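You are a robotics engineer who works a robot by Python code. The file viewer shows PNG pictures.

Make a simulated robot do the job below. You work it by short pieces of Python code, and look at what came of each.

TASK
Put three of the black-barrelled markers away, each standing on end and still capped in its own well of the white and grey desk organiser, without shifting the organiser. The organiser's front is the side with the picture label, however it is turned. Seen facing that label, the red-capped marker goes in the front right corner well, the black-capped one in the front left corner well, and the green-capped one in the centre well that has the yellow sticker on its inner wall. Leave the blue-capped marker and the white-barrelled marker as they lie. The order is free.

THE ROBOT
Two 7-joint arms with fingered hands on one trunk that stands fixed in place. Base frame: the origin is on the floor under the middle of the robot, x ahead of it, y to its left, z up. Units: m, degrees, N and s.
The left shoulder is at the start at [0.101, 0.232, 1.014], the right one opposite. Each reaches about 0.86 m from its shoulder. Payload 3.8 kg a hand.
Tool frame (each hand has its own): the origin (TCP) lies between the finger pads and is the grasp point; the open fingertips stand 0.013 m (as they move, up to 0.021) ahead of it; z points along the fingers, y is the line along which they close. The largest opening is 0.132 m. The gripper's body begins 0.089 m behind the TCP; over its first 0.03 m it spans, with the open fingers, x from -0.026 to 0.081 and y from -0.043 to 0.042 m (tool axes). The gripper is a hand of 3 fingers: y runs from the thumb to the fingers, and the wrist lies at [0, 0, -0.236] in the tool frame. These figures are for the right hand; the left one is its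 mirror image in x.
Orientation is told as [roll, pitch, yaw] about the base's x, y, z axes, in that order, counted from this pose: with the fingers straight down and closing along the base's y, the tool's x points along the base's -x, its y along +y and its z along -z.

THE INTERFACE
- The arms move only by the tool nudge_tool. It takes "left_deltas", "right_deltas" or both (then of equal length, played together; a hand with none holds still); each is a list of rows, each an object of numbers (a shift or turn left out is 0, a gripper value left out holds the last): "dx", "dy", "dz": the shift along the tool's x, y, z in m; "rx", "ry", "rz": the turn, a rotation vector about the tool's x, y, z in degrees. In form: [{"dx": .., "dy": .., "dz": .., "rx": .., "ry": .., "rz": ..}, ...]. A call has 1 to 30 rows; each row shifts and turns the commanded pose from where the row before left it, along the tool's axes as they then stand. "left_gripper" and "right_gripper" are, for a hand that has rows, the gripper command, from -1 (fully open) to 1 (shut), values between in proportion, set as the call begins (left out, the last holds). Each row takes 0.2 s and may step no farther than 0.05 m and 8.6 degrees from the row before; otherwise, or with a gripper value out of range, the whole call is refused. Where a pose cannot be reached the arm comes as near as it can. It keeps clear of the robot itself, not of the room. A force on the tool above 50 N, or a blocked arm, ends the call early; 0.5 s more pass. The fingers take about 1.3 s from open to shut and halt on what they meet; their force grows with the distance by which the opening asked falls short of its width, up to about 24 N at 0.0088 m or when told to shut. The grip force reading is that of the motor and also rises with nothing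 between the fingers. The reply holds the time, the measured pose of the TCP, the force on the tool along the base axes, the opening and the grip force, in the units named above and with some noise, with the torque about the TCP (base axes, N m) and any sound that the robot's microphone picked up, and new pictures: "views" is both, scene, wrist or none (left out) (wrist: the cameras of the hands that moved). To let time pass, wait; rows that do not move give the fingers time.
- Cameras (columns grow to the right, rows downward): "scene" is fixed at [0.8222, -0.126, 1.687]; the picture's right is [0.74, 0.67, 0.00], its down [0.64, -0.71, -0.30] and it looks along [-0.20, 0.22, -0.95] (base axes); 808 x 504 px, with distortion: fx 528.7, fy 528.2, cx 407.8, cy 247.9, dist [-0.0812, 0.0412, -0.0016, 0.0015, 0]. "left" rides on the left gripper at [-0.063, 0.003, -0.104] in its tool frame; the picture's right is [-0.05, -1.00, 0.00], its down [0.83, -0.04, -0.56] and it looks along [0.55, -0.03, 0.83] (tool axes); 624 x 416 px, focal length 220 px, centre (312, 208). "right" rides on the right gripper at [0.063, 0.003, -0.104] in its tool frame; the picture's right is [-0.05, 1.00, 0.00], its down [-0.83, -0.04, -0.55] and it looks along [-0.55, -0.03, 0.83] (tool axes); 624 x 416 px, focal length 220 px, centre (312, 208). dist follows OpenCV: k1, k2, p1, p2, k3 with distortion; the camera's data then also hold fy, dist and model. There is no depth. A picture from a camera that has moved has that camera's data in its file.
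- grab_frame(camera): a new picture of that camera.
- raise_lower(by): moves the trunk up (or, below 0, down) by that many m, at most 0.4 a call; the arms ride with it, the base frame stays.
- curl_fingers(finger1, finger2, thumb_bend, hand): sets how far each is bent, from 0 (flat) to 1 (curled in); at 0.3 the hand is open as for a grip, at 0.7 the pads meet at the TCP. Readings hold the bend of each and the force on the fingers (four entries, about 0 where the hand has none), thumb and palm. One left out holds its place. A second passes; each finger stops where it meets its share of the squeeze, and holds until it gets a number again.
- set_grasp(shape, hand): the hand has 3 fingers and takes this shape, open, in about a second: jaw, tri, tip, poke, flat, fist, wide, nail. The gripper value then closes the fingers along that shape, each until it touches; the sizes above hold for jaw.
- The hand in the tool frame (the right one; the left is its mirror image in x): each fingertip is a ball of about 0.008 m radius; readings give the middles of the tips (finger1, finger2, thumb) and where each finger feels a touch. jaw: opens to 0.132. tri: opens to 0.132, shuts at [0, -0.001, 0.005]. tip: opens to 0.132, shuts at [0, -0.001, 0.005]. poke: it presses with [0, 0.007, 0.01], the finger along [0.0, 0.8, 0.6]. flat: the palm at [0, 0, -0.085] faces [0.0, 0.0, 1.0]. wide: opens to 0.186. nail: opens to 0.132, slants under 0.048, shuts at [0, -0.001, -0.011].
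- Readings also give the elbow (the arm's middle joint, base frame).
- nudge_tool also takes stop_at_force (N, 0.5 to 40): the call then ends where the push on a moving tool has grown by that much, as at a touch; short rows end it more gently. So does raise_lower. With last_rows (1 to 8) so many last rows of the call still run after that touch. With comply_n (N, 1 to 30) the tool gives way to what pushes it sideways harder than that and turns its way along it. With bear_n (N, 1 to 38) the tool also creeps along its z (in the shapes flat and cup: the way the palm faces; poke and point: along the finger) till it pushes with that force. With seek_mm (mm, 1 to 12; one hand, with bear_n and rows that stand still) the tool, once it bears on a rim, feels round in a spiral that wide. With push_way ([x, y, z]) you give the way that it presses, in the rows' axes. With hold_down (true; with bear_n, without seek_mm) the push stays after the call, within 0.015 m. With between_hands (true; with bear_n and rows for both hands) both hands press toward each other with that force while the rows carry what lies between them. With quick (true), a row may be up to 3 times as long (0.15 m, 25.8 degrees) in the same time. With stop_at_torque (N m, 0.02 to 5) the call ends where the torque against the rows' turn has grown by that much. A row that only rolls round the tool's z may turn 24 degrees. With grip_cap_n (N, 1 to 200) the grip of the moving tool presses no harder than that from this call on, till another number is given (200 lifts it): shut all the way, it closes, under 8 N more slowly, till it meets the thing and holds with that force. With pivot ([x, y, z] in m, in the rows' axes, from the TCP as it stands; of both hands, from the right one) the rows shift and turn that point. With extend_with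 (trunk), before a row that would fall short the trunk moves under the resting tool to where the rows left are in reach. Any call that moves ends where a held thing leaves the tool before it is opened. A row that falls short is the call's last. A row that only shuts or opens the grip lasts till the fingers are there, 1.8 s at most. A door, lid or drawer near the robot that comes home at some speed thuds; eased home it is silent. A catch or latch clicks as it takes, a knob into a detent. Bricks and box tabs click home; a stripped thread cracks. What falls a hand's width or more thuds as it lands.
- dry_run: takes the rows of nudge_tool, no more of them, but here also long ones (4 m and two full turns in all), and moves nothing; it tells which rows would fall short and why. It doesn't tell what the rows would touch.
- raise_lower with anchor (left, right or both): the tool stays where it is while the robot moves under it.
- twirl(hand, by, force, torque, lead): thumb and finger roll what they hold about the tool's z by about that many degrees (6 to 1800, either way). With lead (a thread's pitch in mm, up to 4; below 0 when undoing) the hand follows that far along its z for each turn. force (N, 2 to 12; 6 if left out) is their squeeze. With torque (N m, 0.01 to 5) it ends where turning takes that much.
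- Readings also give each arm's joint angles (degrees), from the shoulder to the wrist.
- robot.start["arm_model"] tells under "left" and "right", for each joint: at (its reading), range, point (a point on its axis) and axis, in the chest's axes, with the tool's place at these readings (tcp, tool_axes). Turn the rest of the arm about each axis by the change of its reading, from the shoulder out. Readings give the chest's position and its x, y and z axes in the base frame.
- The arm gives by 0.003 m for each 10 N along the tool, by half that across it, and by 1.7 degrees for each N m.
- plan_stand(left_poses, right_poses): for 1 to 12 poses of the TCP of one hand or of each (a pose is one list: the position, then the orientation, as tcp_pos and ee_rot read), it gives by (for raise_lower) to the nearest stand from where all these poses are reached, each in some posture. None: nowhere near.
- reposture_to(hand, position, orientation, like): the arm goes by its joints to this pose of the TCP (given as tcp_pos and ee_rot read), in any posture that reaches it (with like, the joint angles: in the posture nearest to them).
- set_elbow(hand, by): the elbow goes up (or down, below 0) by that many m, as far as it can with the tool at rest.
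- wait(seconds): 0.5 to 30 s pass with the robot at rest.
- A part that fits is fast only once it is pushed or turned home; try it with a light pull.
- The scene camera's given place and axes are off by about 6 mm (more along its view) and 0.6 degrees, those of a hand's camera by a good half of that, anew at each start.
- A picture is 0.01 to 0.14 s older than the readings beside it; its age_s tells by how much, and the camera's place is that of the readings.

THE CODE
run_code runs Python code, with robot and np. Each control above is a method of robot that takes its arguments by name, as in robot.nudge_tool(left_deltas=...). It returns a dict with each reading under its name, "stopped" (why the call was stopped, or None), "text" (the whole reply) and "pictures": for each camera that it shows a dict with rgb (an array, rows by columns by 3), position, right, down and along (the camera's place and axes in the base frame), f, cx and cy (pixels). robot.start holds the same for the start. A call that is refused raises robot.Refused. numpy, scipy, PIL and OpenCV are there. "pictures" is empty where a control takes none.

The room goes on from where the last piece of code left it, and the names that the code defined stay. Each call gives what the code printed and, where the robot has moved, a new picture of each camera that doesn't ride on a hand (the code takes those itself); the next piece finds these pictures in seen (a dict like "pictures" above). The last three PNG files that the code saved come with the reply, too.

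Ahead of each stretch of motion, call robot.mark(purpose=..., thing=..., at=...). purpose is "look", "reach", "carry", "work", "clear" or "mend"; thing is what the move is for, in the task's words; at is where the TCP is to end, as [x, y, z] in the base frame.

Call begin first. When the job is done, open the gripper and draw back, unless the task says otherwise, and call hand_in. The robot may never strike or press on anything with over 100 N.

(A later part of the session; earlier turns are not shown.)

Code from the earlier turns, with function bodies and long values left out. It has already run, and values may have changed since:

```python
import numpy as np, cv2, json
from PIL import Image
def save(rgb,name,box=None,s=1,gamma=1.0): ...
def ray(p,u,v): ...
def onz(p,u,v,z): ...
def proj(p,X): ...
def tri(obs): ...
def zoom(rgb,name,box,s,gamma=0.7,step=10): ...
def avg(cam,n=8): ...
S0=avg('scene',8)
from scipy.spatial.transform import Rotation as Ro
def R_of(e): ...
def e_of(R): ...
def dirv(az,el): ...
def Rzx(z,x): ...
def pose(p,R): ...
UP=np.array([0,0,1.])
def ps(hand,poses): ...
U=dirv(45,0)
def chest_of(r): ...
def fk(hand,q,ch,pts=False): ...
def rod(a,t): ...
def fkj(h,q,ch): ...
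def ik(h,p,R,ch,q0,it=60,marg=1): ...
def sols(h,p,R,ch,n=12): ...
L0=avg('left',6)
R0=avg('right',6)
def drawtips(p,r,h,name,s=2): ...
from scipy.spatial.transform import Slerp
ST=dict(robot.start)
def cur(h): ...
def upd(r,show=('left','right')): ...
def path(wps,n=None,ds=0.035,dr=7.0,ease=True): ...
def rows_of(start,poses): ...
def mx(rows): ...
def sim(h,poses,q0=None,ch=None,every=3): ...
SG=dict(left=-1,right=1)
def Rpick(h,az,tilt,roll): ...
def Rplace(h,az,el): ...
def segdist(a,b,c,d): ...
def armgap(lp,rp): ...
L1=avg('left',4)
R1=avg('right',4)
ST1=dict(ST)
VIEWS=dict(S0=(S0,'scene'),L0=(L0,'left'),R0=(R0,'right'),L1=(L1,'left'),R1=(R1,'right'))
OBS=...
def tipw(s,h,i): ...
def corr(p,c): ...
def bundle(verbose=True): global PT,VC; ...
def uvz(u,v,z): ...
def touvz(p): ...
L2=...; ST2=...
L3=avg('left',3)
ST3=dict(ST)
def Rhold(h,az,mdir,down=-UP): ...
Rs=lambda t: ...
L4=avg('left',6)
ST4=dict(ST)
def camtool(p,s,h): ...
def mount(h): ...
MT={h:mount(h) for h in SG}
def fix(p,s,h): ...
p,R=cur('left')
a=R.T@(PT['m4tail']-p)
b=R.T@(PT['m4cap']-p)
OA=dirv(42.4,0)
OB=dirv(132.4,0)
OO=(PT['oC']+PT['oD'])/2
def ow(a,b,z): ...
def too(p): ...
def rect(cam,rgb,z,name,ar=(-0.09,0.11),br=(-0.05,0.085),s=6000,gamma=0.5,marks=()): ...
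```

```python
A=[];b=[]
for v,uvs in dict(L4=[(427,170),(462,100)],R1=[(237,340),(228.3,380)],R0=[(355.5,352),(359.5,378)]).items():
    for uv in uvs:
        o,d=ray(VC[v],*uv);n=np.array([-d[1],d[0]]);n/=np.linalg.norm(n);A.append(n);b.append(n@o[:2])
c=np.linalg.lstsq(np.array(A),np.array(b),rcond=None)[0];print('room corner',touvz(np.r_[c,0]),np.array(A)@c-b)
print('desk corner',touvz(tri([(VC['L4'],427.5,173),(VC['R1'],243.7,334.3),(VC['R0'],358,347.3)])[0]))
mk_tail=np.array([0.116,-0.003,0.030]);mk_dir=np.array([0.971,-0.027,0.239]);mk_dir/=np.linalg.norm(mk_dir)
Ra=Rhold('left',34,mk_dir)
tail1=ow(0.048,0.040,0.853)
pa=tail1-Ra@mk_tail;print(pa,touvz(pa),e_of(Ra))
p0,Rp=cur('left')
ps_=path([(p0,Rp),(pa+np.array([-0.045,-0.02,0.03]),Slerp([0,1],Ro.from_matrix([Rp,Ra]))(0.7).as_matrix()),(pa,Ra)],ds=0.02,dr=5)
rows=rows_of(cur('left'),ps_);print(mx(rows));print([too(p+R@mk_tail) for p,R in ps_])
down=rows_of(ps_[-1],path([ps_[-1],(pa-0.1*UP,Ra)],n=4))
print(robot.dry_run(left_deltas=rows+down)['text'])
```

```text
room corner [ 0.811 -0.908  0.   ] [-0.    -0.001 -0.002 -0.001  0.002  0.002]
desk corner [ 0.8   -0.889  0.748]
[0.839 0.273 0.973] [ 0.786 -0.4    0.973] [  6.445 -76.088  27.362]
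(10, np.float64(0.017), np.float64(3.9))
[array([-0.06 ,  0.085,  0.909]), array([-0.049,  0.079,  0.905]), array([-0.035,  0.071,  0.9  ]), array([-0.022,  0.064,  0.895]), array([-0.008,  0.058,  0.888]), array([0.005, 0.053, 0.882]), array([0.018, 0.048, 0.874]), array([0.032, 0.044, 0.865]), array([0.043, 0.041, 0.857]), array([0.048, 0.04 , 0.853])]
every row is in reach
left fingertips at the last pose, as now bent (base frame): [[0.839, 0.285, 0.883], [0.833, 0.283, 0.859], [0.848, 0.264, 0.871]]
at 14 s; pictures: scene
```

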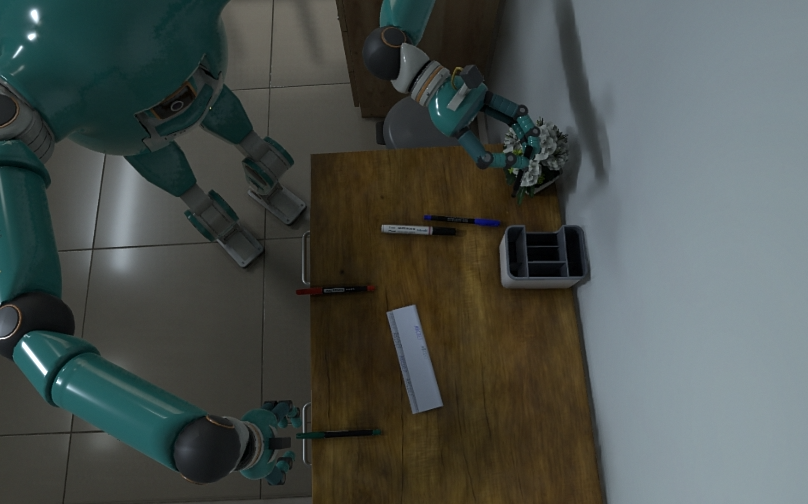

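```python
Bc,e=tri([(VC['S0'],526.5,170),(VC['L4'],238.5,306)]);print('blossom centre',Bc,touvz(Bc),e)
print('stamen',tri([(VC['S0'],519,170),(VC['L4'],248,313.5)]))
for z in (0.84,0.855,0.87,0.885):
    print(z,'S',[touvz(onz(VC['S0'],*uv,z))[:2] for uv in ((520,185),(530,185),(537,181),(541,170))],'L',[touvz(onz(VC['L4'],*uv,z))[:2] for uv in ((255,324),(263,312),(259,294),(253,284))])
# knuckles of the hand in the tool frame
def t_(X): p,R=cur('left');return R.T@(X-p)
for nm,s,l in (('f1 PIP',(521.8,109.5),(193.5,201.5)),('f1 DIP',(534.5,130.5),(255.5,167.5)),('th PIP',(487,157),(436,233)),('th DIP',(510,157.7),(363,197.5))):
    X,e=tri([(VC['S0'],*s),(VC['L4'],*l)]);print(nm,t_(X),e)
def handpts(h,extra=0.0):
    P=[]
    for x in (-0.012,0.012):
        for a,b,r in (((0.032,-0.09),(0.044+extra,-0.03),0.013),((0.044+extra,-0.03),(0.028+extra,-0.003),0.011),((0.028+extra,-0.003),(0.011+extra,0.005),0.009)):
            for t in np.linspace(0,1,5): P.append((x,*(np.array(a)*(1-t)+np.array(b)*t),r))
    for a,b,r in (((0.032,-0.09),(0.046+extra,-0.035),0.013),((0.046+extra,-0.035),(0.028+extra,-0.01),0.011),((0.028+extra,-0.01),(0.011+extra,0.004),0.009)):
        for t in np.linspace(0,1,5):
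            y,z=np.array(a)*(1-t)+np.array(b)*t;P.append((0,-y,z,r))
    for z in (-0.1,-0.12,-0.14):
        for y in (-0.018,0,0.018): P.append((0,y,z,0.028))
    for z in (-0.17,-0.2,-0.236): P.append((0,0,z,0.04))
    return np.array(P)
def clear(p,R,extra=0.0,h='left'):
    H=handpts(h,extra);X=p+H[:,:3]@R.T;r=H[:,3]
    o=np.array([too(x) for x in X]);ins=(abs(o[:,0])<0.068+r)&(o[:,1]>-0.03-r)&(o[:,1]<0.066+r)
    return dict(blossom=round((np.linalg.norm(X-Bc,axis=1)-r-0.028).min(),3),wall=round((0.811-X@U-r).min(),3),rim=round((X[:,2]-r-0.8325)[ins].min(),3))
def lean(da,db): v=UP+np.tan(np.radians(da))*OA+np.tan(np.radians(db))*OB; return -v/np.linalg.norm(v)
for az in (34,40,45):
    R=Rhold('left',az,mk_dir,lean(-2,6));p=ow(0.049,0.038,0.753)-R@mk_tail
    print(az,touvz(p),clear(p,R),clear(p,R,0.01))
```

```text
blossom centre [0.708 0.302 0.875] [ 0.714 -0.287  0.875] [0.0010468492968119776, 0.0010468492968119878]
stamen (array([0.7  , 0.288, 0.883]), [0.00046491825481106026, 0.00046491825481102627])
0.84 S [array([ 0.707, -0.3  ]), array([ 0.725, -0.301]), array([ 0.738, -0.294]), array([ 0.748, -0.273])] L [array([ 0.702, -0.294]), array([ 0.708, -0.307]), array([ 0.73 , -0.314]), array([ 0.746, -0.314])]
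0.855 S [array([ 0.704, -0.306]), array([ 0.721, -0.307]), array([ 0.734, -0.301]), array([ 0.744, -0.28 ])] L [array([ 0.697, -0.293]), array([ 0.703, -0.306]), array([ 0.723, -0.312]), array([ 0.738, -0.312])]
0.87 S [array([ 0.7  , -0.313]), array([ 0.717, -0.314]), array([ 0.73 , -0.307]), array([ 0.739, -0.287])] L [array([ 0.692, -0.293]), array([ 0.697, -0.304]), array([ 0.716, -0.31 ]), array([ 0.73 , -0.311])]
0.885 S [array([ 0.696, -0.319]), array([ 0.713, -0.32 ]), array([ 0.725, -0.314]), array([ 0.735, -0.294])] L [array([ 0.686, -0.292]), array([ 0.691, -0.303]), array([ 0.709, -0.309]), array([ 0.723, -0.309])]
f1 PIP [-0.022  0.04  -0.043] [0.0008160207169269995, 0.0008160207169269996]
f1 DIP [-0.021  0.027 -0.012] [0.0006004385805962241, 0.0006004385805962564]
th PIP [-0.013 -0.043 -0.042] [4.7161224535323255e-05, 4.716122453545529e-05]
th DIP [-0.011 -0.022 -0.017] [5.3896157790393294e-05, 5.389615779034889e-05]
34 [ 0.784 -0.39   0.872] {'blossom': np.float64(0.012), 'wall': np.float64(0.009), 'rim': np.float64(0.017)} {'blossom': np.float64(0.01), 'wall': np.float64(0.007), 'rim': np.float64(0.016)}
40 [ 0.784 -0.39   0.872] {'blossom': np.float64(0.02), 'wall': np.float64(0.01), 'rim': np.float64(0.017)} {'blossom': np.float64(0.015), 'wall': np.float64(0.009), 'rim': np.float64(0.016)}
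45 [ 0.784 -0.39   0.872] {'blossom': np.float64(0.024), 'wall': np.float64(0.011), 'rim': np.float64(0.017)} {'blossom': np.float64(0.019), 'wall': np.float64(0.011), 'rim': np.float64(0.016)}
at 14 s; pictures: none, as the robot has not moved
```

```python
Ra=Rhold('left',40,mk_dir,lean(-2,6))
pa=ow(0.048,0.038,0.85)-Ra@mk_tail
p0,Rp=cur('left')
ps_=path([(p0,Rp),(pa+np.array([-0.045,-0.025,0.03]),Slerp([0,1],Ro.from_matrix([Rp,Ra]))(0.7).as_matrix()),(pa,Ra)],ds=0.02,dr=5)
rows=rows_of(cur('left'),ps_);print(mx(rows),[ (too(p+R@mk_tail)) for p,R in ps_[::2]])
down=rows_of(ps_[-1],path([ps_[-1],(pa-0.1*UP,Ra)],n=4))
d=robot.dry_run(left_deltas=rows+down)['text'];print(d)
if 'every row is in reach' in d:
    robot.mark(purpose='carry',thing='black-capped marker',at=[float(x) for x in pa])
    r=upd(robot.nudge_tool(left_deltas=rows),('left',));print(pa,e_of(Ra))
    L5=fix(avg('left',4),ST,'left');ST5=dict(ST);S5=avg('scene',4)
    zoom(L5['rgb'],'a.png',(230,140,400,370),6,0.55);zoom(S5['rgb'],'b.png',(490,140,630,300),7,0.5)
    p,R=cur('left');print(proj(corr(L5,'left'),p+R@mk_tail),proj(VC['S0'],p+R@mk_tail))
```

```text
(10, np.float64(0.018), np.float64(4.6)) [array([-0.061,  0.085,  0.909]), array([-0.041,  0.071,  0.899]), array([-0.016,  0.058,  0.887]), array([0.012, 0.046, 0.871]), array([0.041, 0.039, 0.854])]
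every row is in reach
left fingertips at the last pose, as now bent (base frame): [[0.826, 0.291, 0.878], [0.824, 0.286, 0.855], [0.839, 0.27, 0.869]]
t 16.4 stopped: None
left [0.8276, 0.2765, 0.9677] [-21.1, -77.7, 60.0] F [-0.6, 0.2, 0.1] w 0.0077 gf 9.8 ff [4.0, 5.3, 0.1, 0.0, 9.3, 0.1] 
   tips [[-0.0116, 0.0105, 0.0052], [0.0113, 0.0112, 0.0049], [0.0006, -0.0121, 0.0039]] q [123.0, 47.7, -85.8, 65.7, -159.5, 82.0, 8.1] elbow [0.4148, 0.3186, 1.0377]
chest [0.055, -0.0, 0.9993] [0.842, -0.0001, -0.5395]
[0.829 0.278 0.969] [-20.8   -77.662  60.038]
[[308.862 285.837]] [[574.373 236.378]]
at 17 s; pictures: scene, a.png, b.png
```

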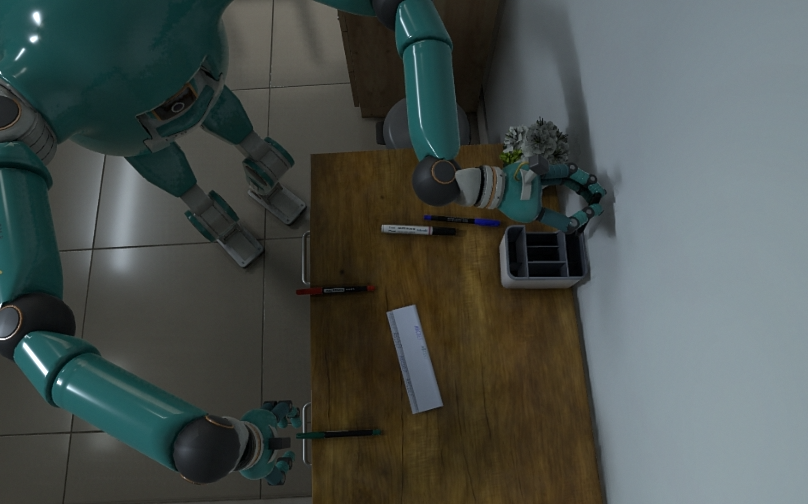

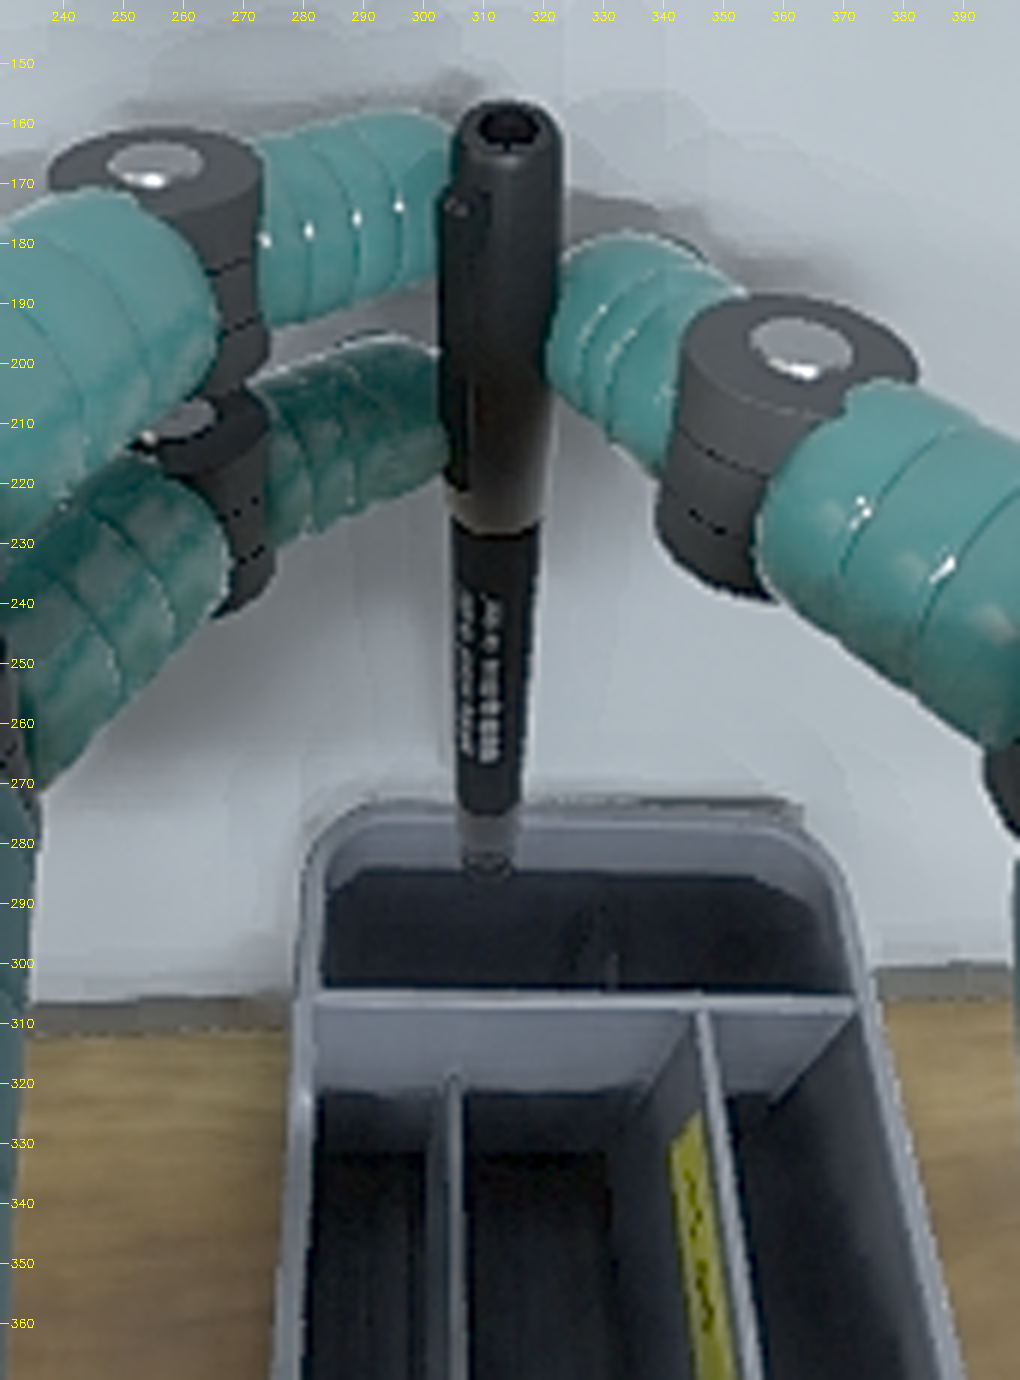

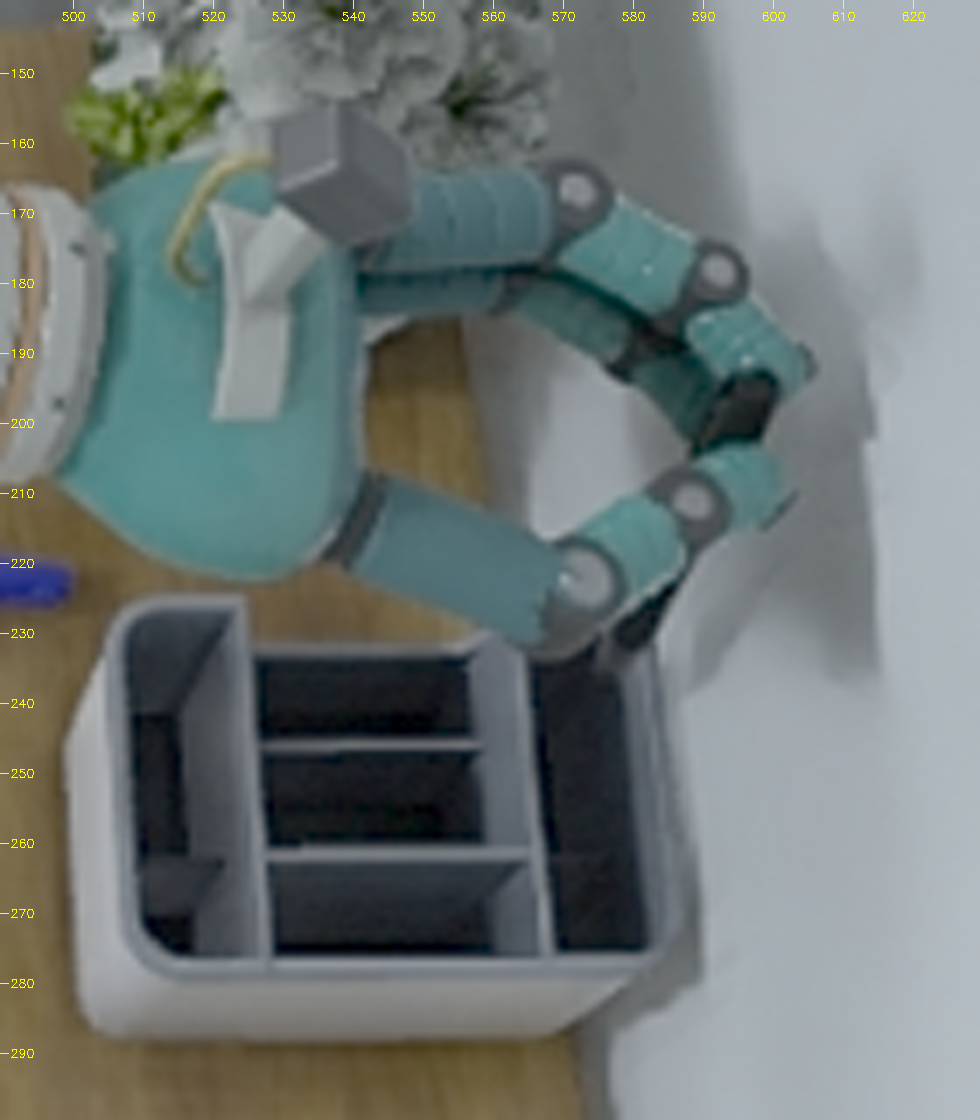

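```python
VIEWS['L5']=(L5,'left')
OBS['oB']['L5']=(280.5,305.8);OBS['oD']['L5']=(346.3,306.7);OBS['oE']['L5']=(373.5,306.5);OBS['omid']['L5']=(305.3,319.3)
OBS['m5tail']=dict(S0=(575.3,236),L5=(310.7,284.3))
bundle(False)
for n in ('oB','oD','oE','omid','m5tail'): print(n,np.array2string(too(PT[n]),precision=4),{v:round(float(np.linalg.norm(proj(VC[v],PT[n])[0]-uv)),1) for v,uv in OBS[n].items()})
print(np.array2string(t_(PT['m5tail']),precision=4))
def ona(cam,uv,a):
    o,d=ray(cam,*uv);t=(a-(o-OO)@OA)/(d@OA);return too(o+t*d)
print('floor',ona(VC['L5'],(315,332),0.031),ona(VC['L5'],(290,332),0.031),ona(VC['S0'],(514.8,241.5),-0.037),ona(VC['S0'],(552,255),0.031))
print('low div far',ona(VC['L5'],(331.5,299),0.060))
```

```text
oB [0.0335 0.0634 0.8322] {'S0': 0.3, 'R0': 0.4, 'L1': 0.3, 'L4': 0.3, 'L5': 0.3}
oD [ 0.033  -0.0003  0.8316] {'S0': 0.3, 'R0': 0.3, 'L1': 0.4, 'L5': 0.2}
oE [ 0.0326 -0.0276  0.833 ] {'S0': 0.4, 'L4': 0.3, 'L5': 0.3}
omid [0.0315 0.0365 0.799 ] {'S0': 0.2, 'L4': 1.0, 'L5': 0.4}
m5tail [0.0458 0.037  0.8523] {'S0': 0.5, 'L5': 0.2}
[ 0.1125 -0.0043  0.0292]
floor [0.031 0.02  0.757] [0.031 0.05  0.758] [-0.037  0.058  0.763] [0.031 0.033 0.758]
low div far [0.06  0.002 0.783]
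at 17 s; pictures: none, as the robot has not moved
```

```python
def lower(h,d1,d2,shift=np.zeros(3),f=1.5,step=0.0012,R1=None):
    p,R=cur(h);R1=R if R1 is None else R1;n=max(2,int(np.ceil(d1/0.012)))
    ps_=[(p+shift*min(1,(i+1)/2)-UP*d1*(i+1)/n,R1) for i in range(n)]
    ps_+=[(p+shift-UP*(d1+step*(i+1)),R1) for i in range(int(d2/step))]
    return robot.nudge_tool(**{h+'_deltas':rows_of((p,R),ps_)},stop_at_force=f)
p,R=cur('left')
robot.mark(purpose='carry',thing='black-capped marker',at=[float(x) for x in p-0.092*UP])
r=upd(lower('left',0.085,0.016),('left',))
L6=fix(avg('left',4),ST,'left');ST6=dict(ST);S6=avg('scene',4)
zoom(L6['rgb'],'a.png',(200,130,430,400),5,0.55);zoom(S6['rgb'],'b.png',(490,140,630,300),7,0.5)
p,R=cur('left');print(too(p+R@mk_tail),clear(p,R,0.008))
```

```text
t 22.7 stopped: stopped in row 19 (left hand): the force on the tool changed by as much as was asked; the commanded pose now lies on the row's line, as far along as the tool got
left [0.827, 0.2761, 0.8717] [-21.0, -77.7, 59.9] F [0.3, 0.2, 0.7] w 0.0077 gf 10.4 ff [4.1, 5.1, 0.0, 0.0, 9.4, 0.0] 
   tips [[-0.0116, 0.0105, 0.0052], [0.0113, 0.0112, 0.0049], [0.0006, -0.0121, 0.0039]] q [123.8, 42.9, -107.4, 63.1, -152.4, 76.3, 26.2] elbow [0.4213, 0.2946, 1.0305]
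chest [0.0537, -0.0002, 1.0029] [0.8438, 0.0, -0.5366]
[0.045 0.038 0.753] {'blossom': np.float64(0.014), 'wall': np.float64(0.013), 'rim': np.float64(0.016)}
at 23 s; pictures: scene, a.png, b.png
```

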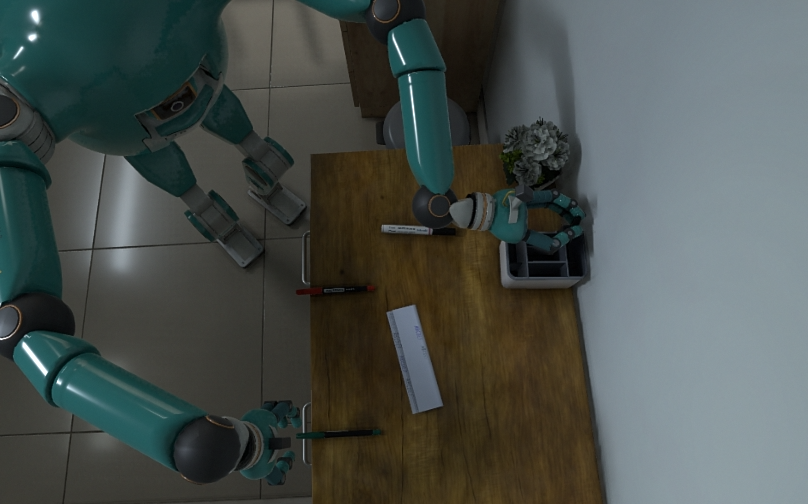

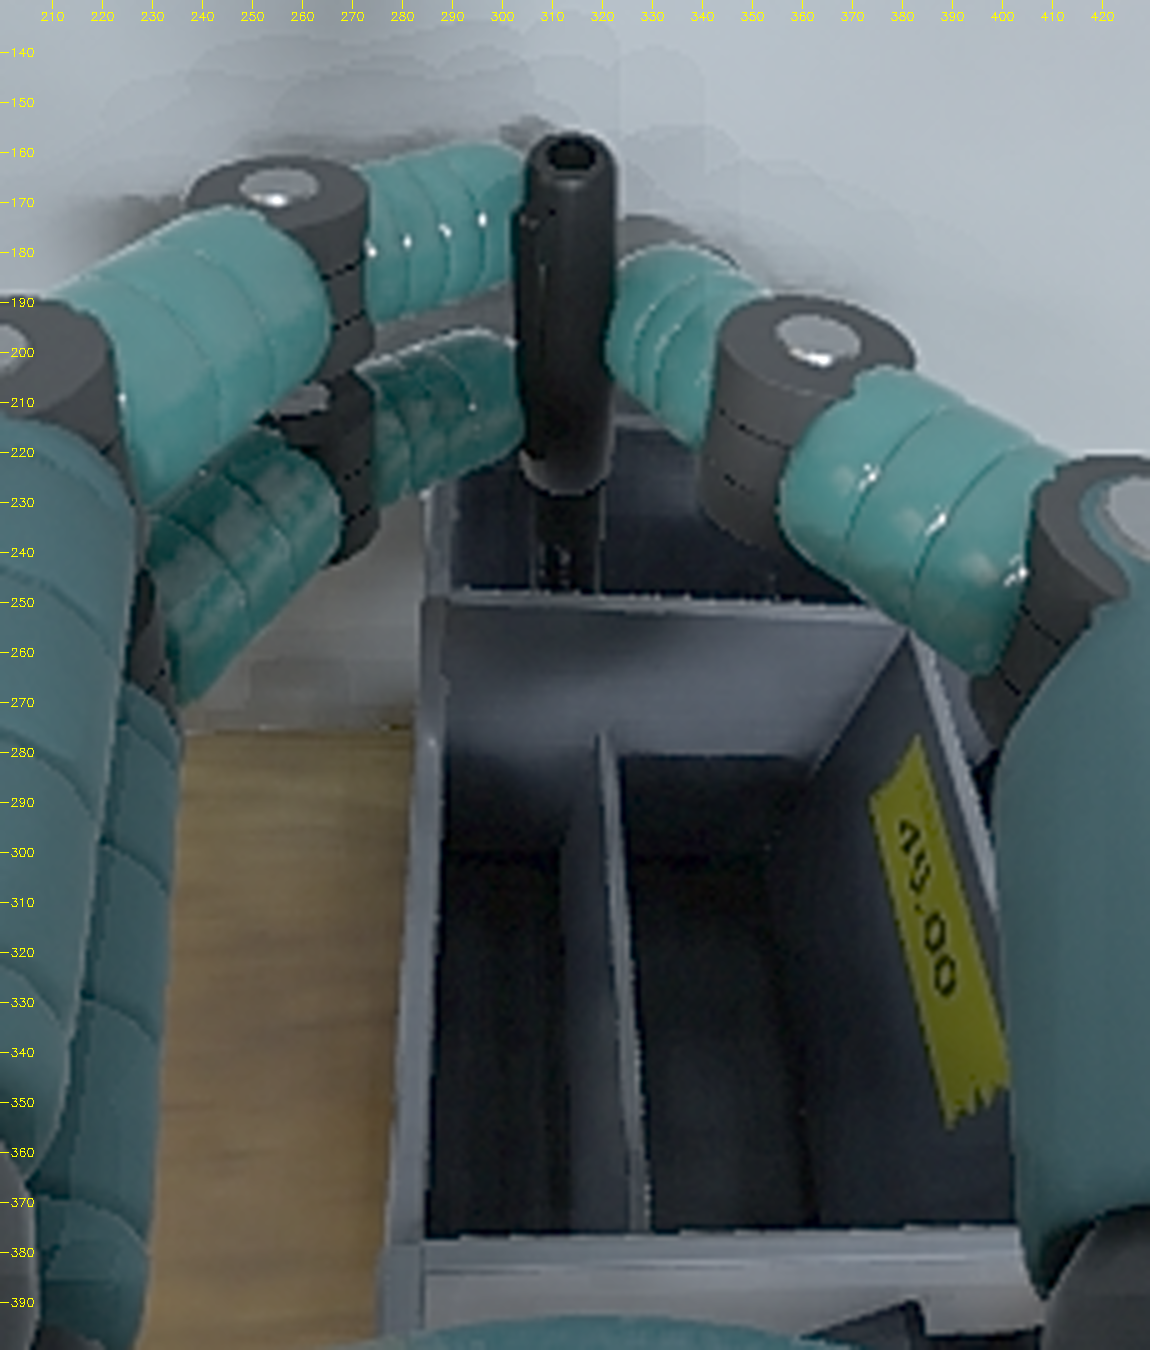

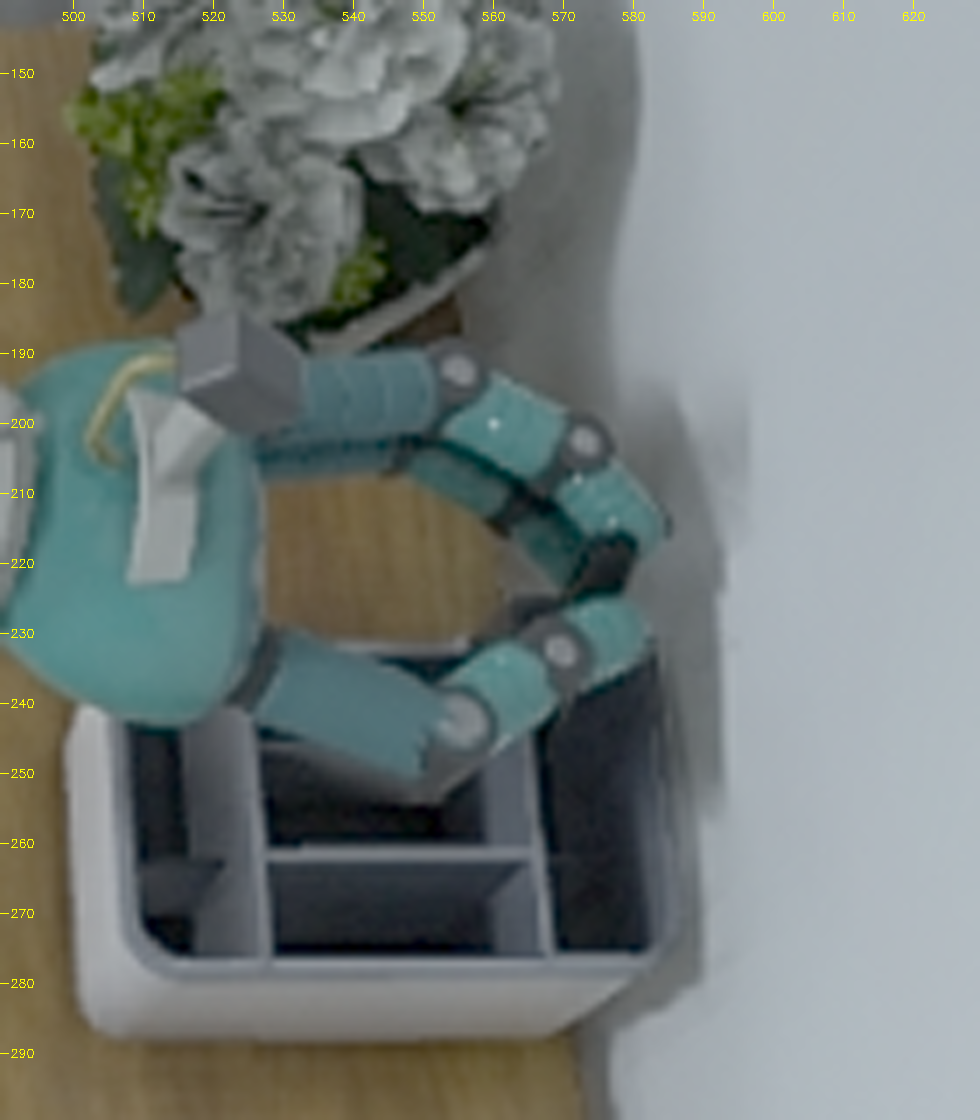

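```python
ch=chest_of(ST)
gdir=np.array([-0.975,0,0.22]);gdir/=np.linalg.norm(gdir);gtail=np.array([0,0,0.0045])+0.122*gdir
qr=np.array(ST['right_joint angles'])
for nm,a,b,la,lb in (('green',-0.016,0.018,-4,-4),('red',-0.048,0.038,2,6)):
  for az in (25,32,38):
    for z in (0.85,0.755):
        R=Rhold('right',az,gdir,lean(la,lb));p=ow(a,b,z)-R@gtail
        s=sols('right',p,R,ch,8)
        print(nm,az,p,'stand',ps('right',[pose(p,R)]),[(round(e,4),q.round(),P[3]) for e,q,P in s[:2]])
```

```text
green 25 [0.803 0.201 0.972] stand -0.1 [(np.float64(0.0), array([126.,  15., -78.,  46.,  20., -33., 171.]), array([ 0.41 , -0.137,  1.017])), (np.float64(0.0), array([149., -21., 144.,  45., -22., -13.,  -2.]), array([0.313, 0.007, 1.059]))]
green 25 [0.803 0.201 0.877] stand -0.2 [(np.float64(0.0), array([105.,   2., -37.,  40.,  -9., -29., 148.]), array([ 0.382, -0.111,  0.902])), (np.float64(0.0001), array([107.,   5., -47.,  41.,  -6., -29., 156.]), array([ 0.388, -0.118,  0.912]))]
green 32 [0.804 0.2   0.972] stand -0.1 [(np.float64(0.0), array([110., -17.,  30.,  46.,  -5., -34.,  75.]), array([ 0.346, -0.041,  0.922])), (np.float64(0.0001), array([ 112.,    9.,  -38.,   46., -163.,   31.,  -51.]), array([ 0.403, -0.134,  0.946]))]
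green 32 [0.804 0.2   0.877] stand -0.2 [(np.float64(0.0), array([ 118.,   14.,  -85.,   42.,    2.,  -20., -170.]), array([ 0.41 , -0.144,  0.969])), (np.float64(0.0), array([101., -16.,  26.,  41.,   2., -23.,  70.]), array([ 0.339, -0.053,  0.882]))]
green 38 [0.804 0.2   0.972] stand -0.1 [(np.float64(0.0), array([123.,  19., -76.,  45.,  34., -17., 152.]), array([ 0.417, -0.164,  1.009])), (np.float64(0.0), array([ 108.,    6.,  -23.,   45., -152.,   29.,  -79.]), array([ 0.397, -0.127,  0.93 ]))]
green 38 [0.804 0.2   0.877] stand -0.2 [(np.float64(0.0), array([ 107.,   11.,  -50.,   40., -157.,   14.,  -50.]), array([ 0.4  , -0.146,  0.917])), (np.float64(0.0001), array([ 123.,   15., -100.,   40.,  163.,   13.,   42.]), array([ 0.412, -0.145,  0.99 ]))]
red 25 [0.761 0.218 0.972] stand -0.1 [(np.float64(0.0), array([133.,  16., -91.,  56.,  27., -42., 171.]), array([ 0.406, -0.134,  1.056])), (np.float64(0.0001), array([105., -21.,  14.,  55., -26., -44.,  94.]), array([ 0.323, -0.024,  0.9  ]))]
red 25 [0.761 0.218 0.877] stand -0.2 [(np.float64(0.0), array([ 129.,   12., -102.,   53., -163.,   40.,    8.]), array([ 0.404, -0.12 ,  1.017])), (np.float64(0.0002), array([ 97.,  -5., -24.,  52., 163.,  40., -55.]), array([ 0.354, -0.09 ,  0.864]))]
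red 32 [0.762 0.218 0.972] stand 0.0 [(np.float64(0.0), array([104., -16.,  10.,  57., -11., -45.,  85.]), array([ 0.337, -0.043,  0.895])), (np.float64(0.0), array([103., -14.,   5.,  57.,  -8., -46.,  89.]), array([ 0.345, -0.053,  0.894]))]
red 32 [0.762 0.218 0.877] stand -0.2 [(np.float64(0.0), array([ 95.,  -7., -13.,  55.,  -6., -37., 103.]), array([ 0.346, -0.088,  0.852])), (np.float64(0.0246), array([142., -22., 146.,  44., 163.,  17., 157.]), array([0.319, 0.006, 1.022]))]
red 38 [0.762 0.217 0.972] stand 0.0 [(np.float64(0.0), array([ 150.,   15., -130.,   57., -162.,   16.,   36.]), array([ 0.381, -0.12 ,  1.13 ])), (np.float64(0.0), array([ 145.,   19., -117.,   58.,   28.,  -18., -166.]), array([ 0.395, -0.141,  1.112]))]
red 38 [0.762 0.217 0.877] stand -0.2 [(np.float64(0.0), array([ 139.,   13., -126.,   55.,    4.,  -22., -138.]), array([ 0.4  , -0.121,  1.065])), (np.float64(0.0), array([121.,  19., -88.,  56.,  15., -26., 171.]), array([ 0.417, -0.165,  0.991]))]
at 23 s; pictures: scene
```

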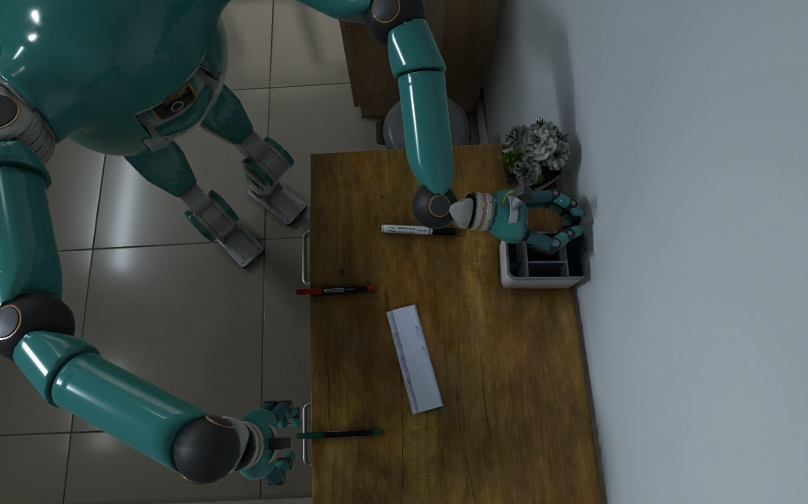

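```python
p,R=cur('left')
robot.mark(purpose='clear',thing='black-capped marker',at=[float(x) for x in p-0.06*R[:,2]])
r=upd(robot.nudge_tool(left_deltas=[dict()],left_gripper=0.38),('left',))
L7=fix(avg('left',3),ST,'left')
zoom(L7['rgb'],'a.png',(200,130,430,400),5,0.55)
```

```text
t 24.1 stopped: None
left [0.8275, 0.277, 0.8731] [-20.8, -77.7, 59.8] F [0.5, -0.1, 0.0] w 0.0415 gf 0.1 ff [0.1, 0.0, 0.0, 0.1, 0.1, 0.0] 
   tips [[-0.012, 0.0285, 0.0048], [0.0125, 0.0284, 0.0052], [-0.0003, -0.0293, 0.0042]] q [123.8, 42.7, -107.4, 62.8, -152.3, 76.2, 26.1] elbow [0.4197, 0.2961, 1.0286]
chest [0.0538, -0.0001, 1.0029] [0.8437, 0.0, -0.5367]
at 24 s; pictures: scene, a.png
```

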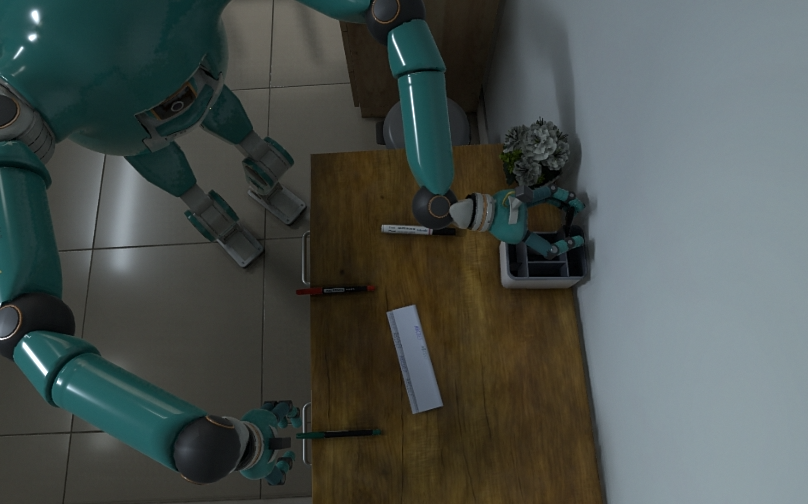

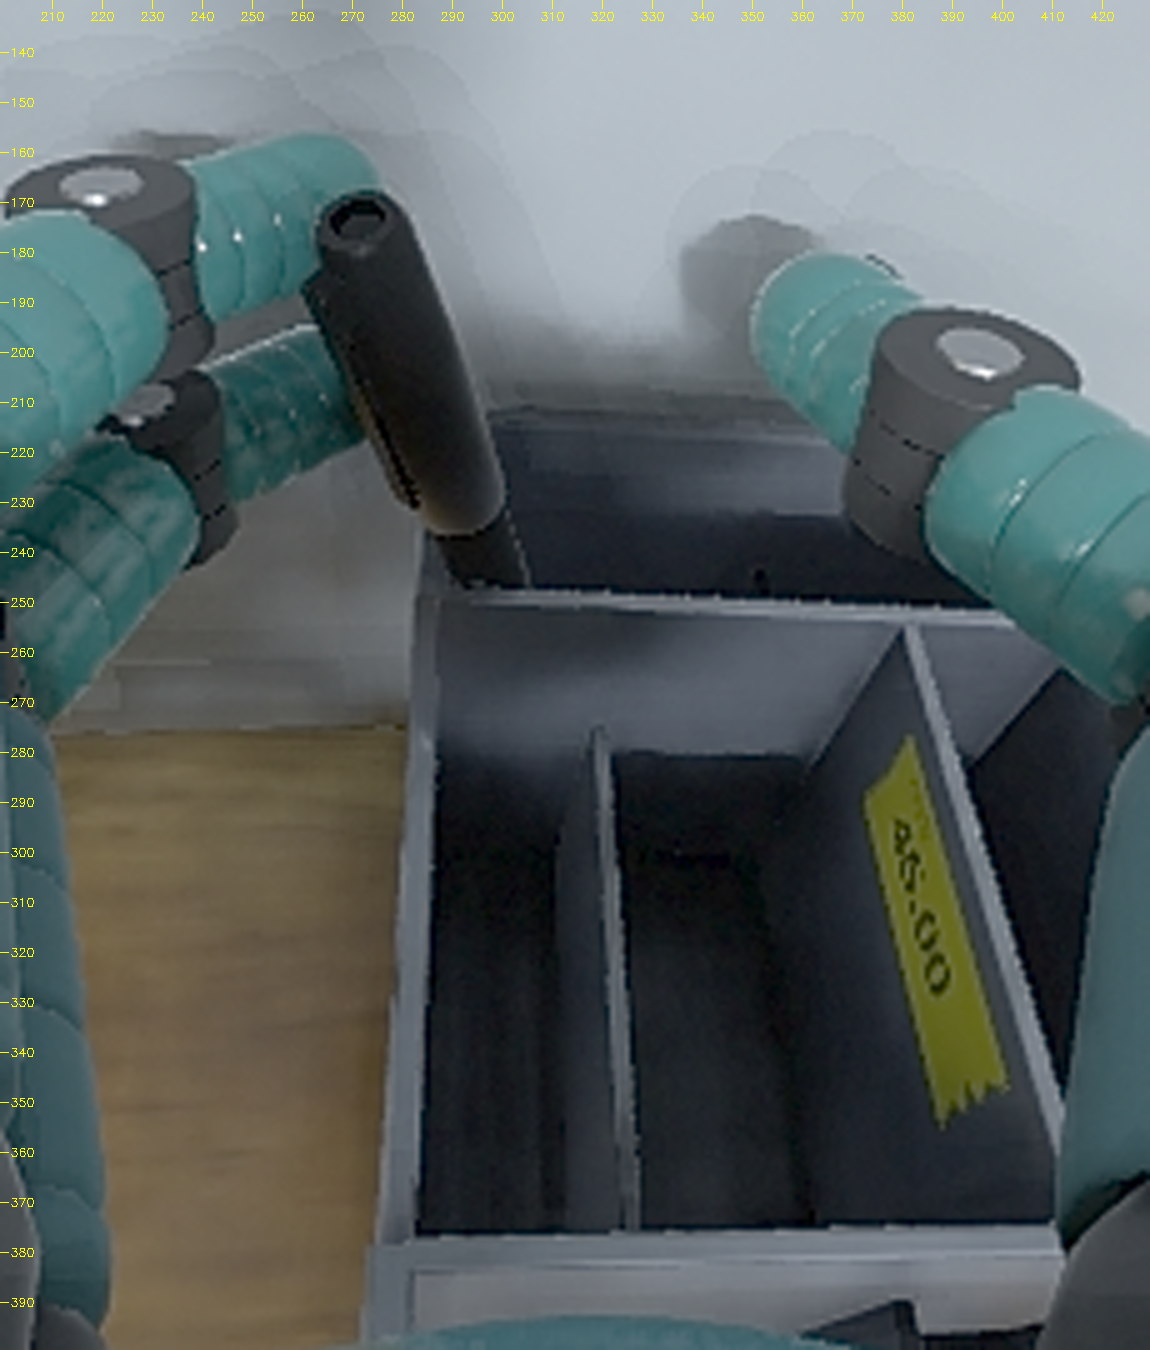

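```python
p0,Rp=cur('left')
Rr=Rpick('left',45,12,3)
Rw=Slerp([0,1],Ro.from_matrix([Rr,Rhold('left',10,mk_dir)]))(0.6).as_matrix()
pw=np.array([0.58,0.255,1.02])
w1=p0+Rp@np.array([-0.012,0.008,-0.001]);w2=p0+Rp@np.array([-0.06,0.019,-0.012])
a=path([(p0,Rp),(w1,Rp)],n=2)+path([(w1,Rp),(w2,Rp)],n=3)
b=path([(w2,Rp),(np.array([0.75,0.265,0.99]),Slerp([0,1],Ro.from_matrix([Rp,Rw]))(0.25).as_matrix()),(pw,Rw)],ds=0.028,dr=6.5)
ps_=a+b;rows=rows_of(cur('left'),ps_);print(mx(rows))
print([clear(p,R,0.012) for p,R in ps_[:5]]);sim('left',ps_)
d=robot.dry_run(left_deltas=rows)['text'];print(d)
if 'every row is in reach' in d:
    robot.mark(purpose='clear',thing='black-capped marker',at=[float(x) for x in pw])
    r=upd(robot.nudge_tool(left_deltas=rows))
    S8=avg('scene',4);zoom(S8['rgb'],'b.png',(485,180,615,300),8,0.5)
    L8=fix(avg('left',3),ST,'left');save(L8['rgb'],'a.png',None,2,0.8)
```

```text
(21, np.float64(0.027), np.float64(6.1))
[{'blossom': np.float64(0.008), 'wall': np.float64(0.01), 'rim': np.float64(0.037)}, {'blossom': np.float64(0.005), 'wall': np.float64(0.009), 'rim': np.float64(0.042)}, {'blossom': np.float64(0.005), 'wall': np.float64(0.009), 'rim': np.float64(0.059)}, {'blossom': np.float64(0.012), 'wall': np.float64(0.009), 'rim': np.float64(0.076)}, {'blossom': np.float64(0.022), 'wall': np.float64(0.009), 'rim': np.float64(0.092)}]
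0 [0.825 0.281 0.879] err 0.0001 [ 124.   44. -107.   64. -152.   76.   26.] elbow [0.417 0.299 1.033] wrist [0.644 0.136 0.926]
3 [0.816 0.292 0.917] err 0.0 [ 128.   48. -107.   70. -151.   78.   24.] elbow [0.409 0.319 1.059] wrist [0.635 0.147 0.964]
6 [0.791 0.282 0.956] err 0.0 [ 134.   56. -108.   83. -151.   79.   18.] elbow [0.391 0.35  1.095] wrist [0.599 0.154 1.004]
9 [0.74  0.264 0.993] err 0.0 [ 143.   68. -110.  103. -150.   75.    5.] elbow [0.347 0.404 1.134] wrist [0.526 0.18  1.05 ]
12 [0.691 0.259 1.006] err 0.0 [ 150.   81. -112.  117. -146.   65.  -13.] elbow [0.294 0.455 1.148] wrist [0.47  0.222 1.081]
15 [0.643 0.256 1.015] err 0.0 [ 158.   92. -115.  124. -134.   54.  -38.] elbow [0.24  0.493 1.146] wrist [0.428 0.263 1.114]
18 [0.598 0.255 1.02 ] err 0.0 [ 166.  101. -116.  125. -112.   50.  -72.] elbow [0.2   0.517 1.133] wrist [0.403 0.298 1.146]
20 [0.58  0.255 1.02 ] err 0.0 [ 168.  103. -116.  125. -102.   51.  -85.] elbow [0.189 0.522 1.127] wrist [0.396 0.309 1.159]
every row is in reach
left fingertips at the last pose, as now bent (base frame): [[0.603, 0.261, 1.04], [0.598, 0.28, 1.025], [0.566, 0.237, 1.002]]
t 28.7 stopped: None
left [0.5796, 0.2546, 1.0211] [42.8, -37.0, -73.2] F [-0.3, 0.6, -0.6] w 0.0409 gf 0.1 ff [0.0, 0.0, 0.0, 0.0, 0.0, 0.1] 
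   tips [[-0.012, 0.0285, 0.0048], [0.0125, 0.0284, 0.0052], [-0.0003, -0.0293, 0.0042]] q [153.8, 103.5, -100.2, 125.5, -101.9, 53.3, -85.5] elbow [0.1938, 0.5275, 1.1202]
right [0.7104, -0.2812, 0.8292] [0.1, -9.9, 44.5] F [-0.8, -0.3, 0.6] w 0.0325 gf 0.0 ff [0.0, 0.1, 0.0, 0.0, 0.1, 0.0] 
   tips [[0.012, 0.0243, 0.0053], [-0.0116, 0.0234, 0.0057], [0.0002, -0.0254, 0.0037]] q [114.8, 57.2, -65.7, 50.3, 91.4, -88.7, -115.3] elbow [0.391, -0.3791, 1.0282]
chest [0.0537, -0.0008, 1.003] [0.8442, 0.0, -0.536]
at 29 s; pictures: scene, b.png, a.png
```

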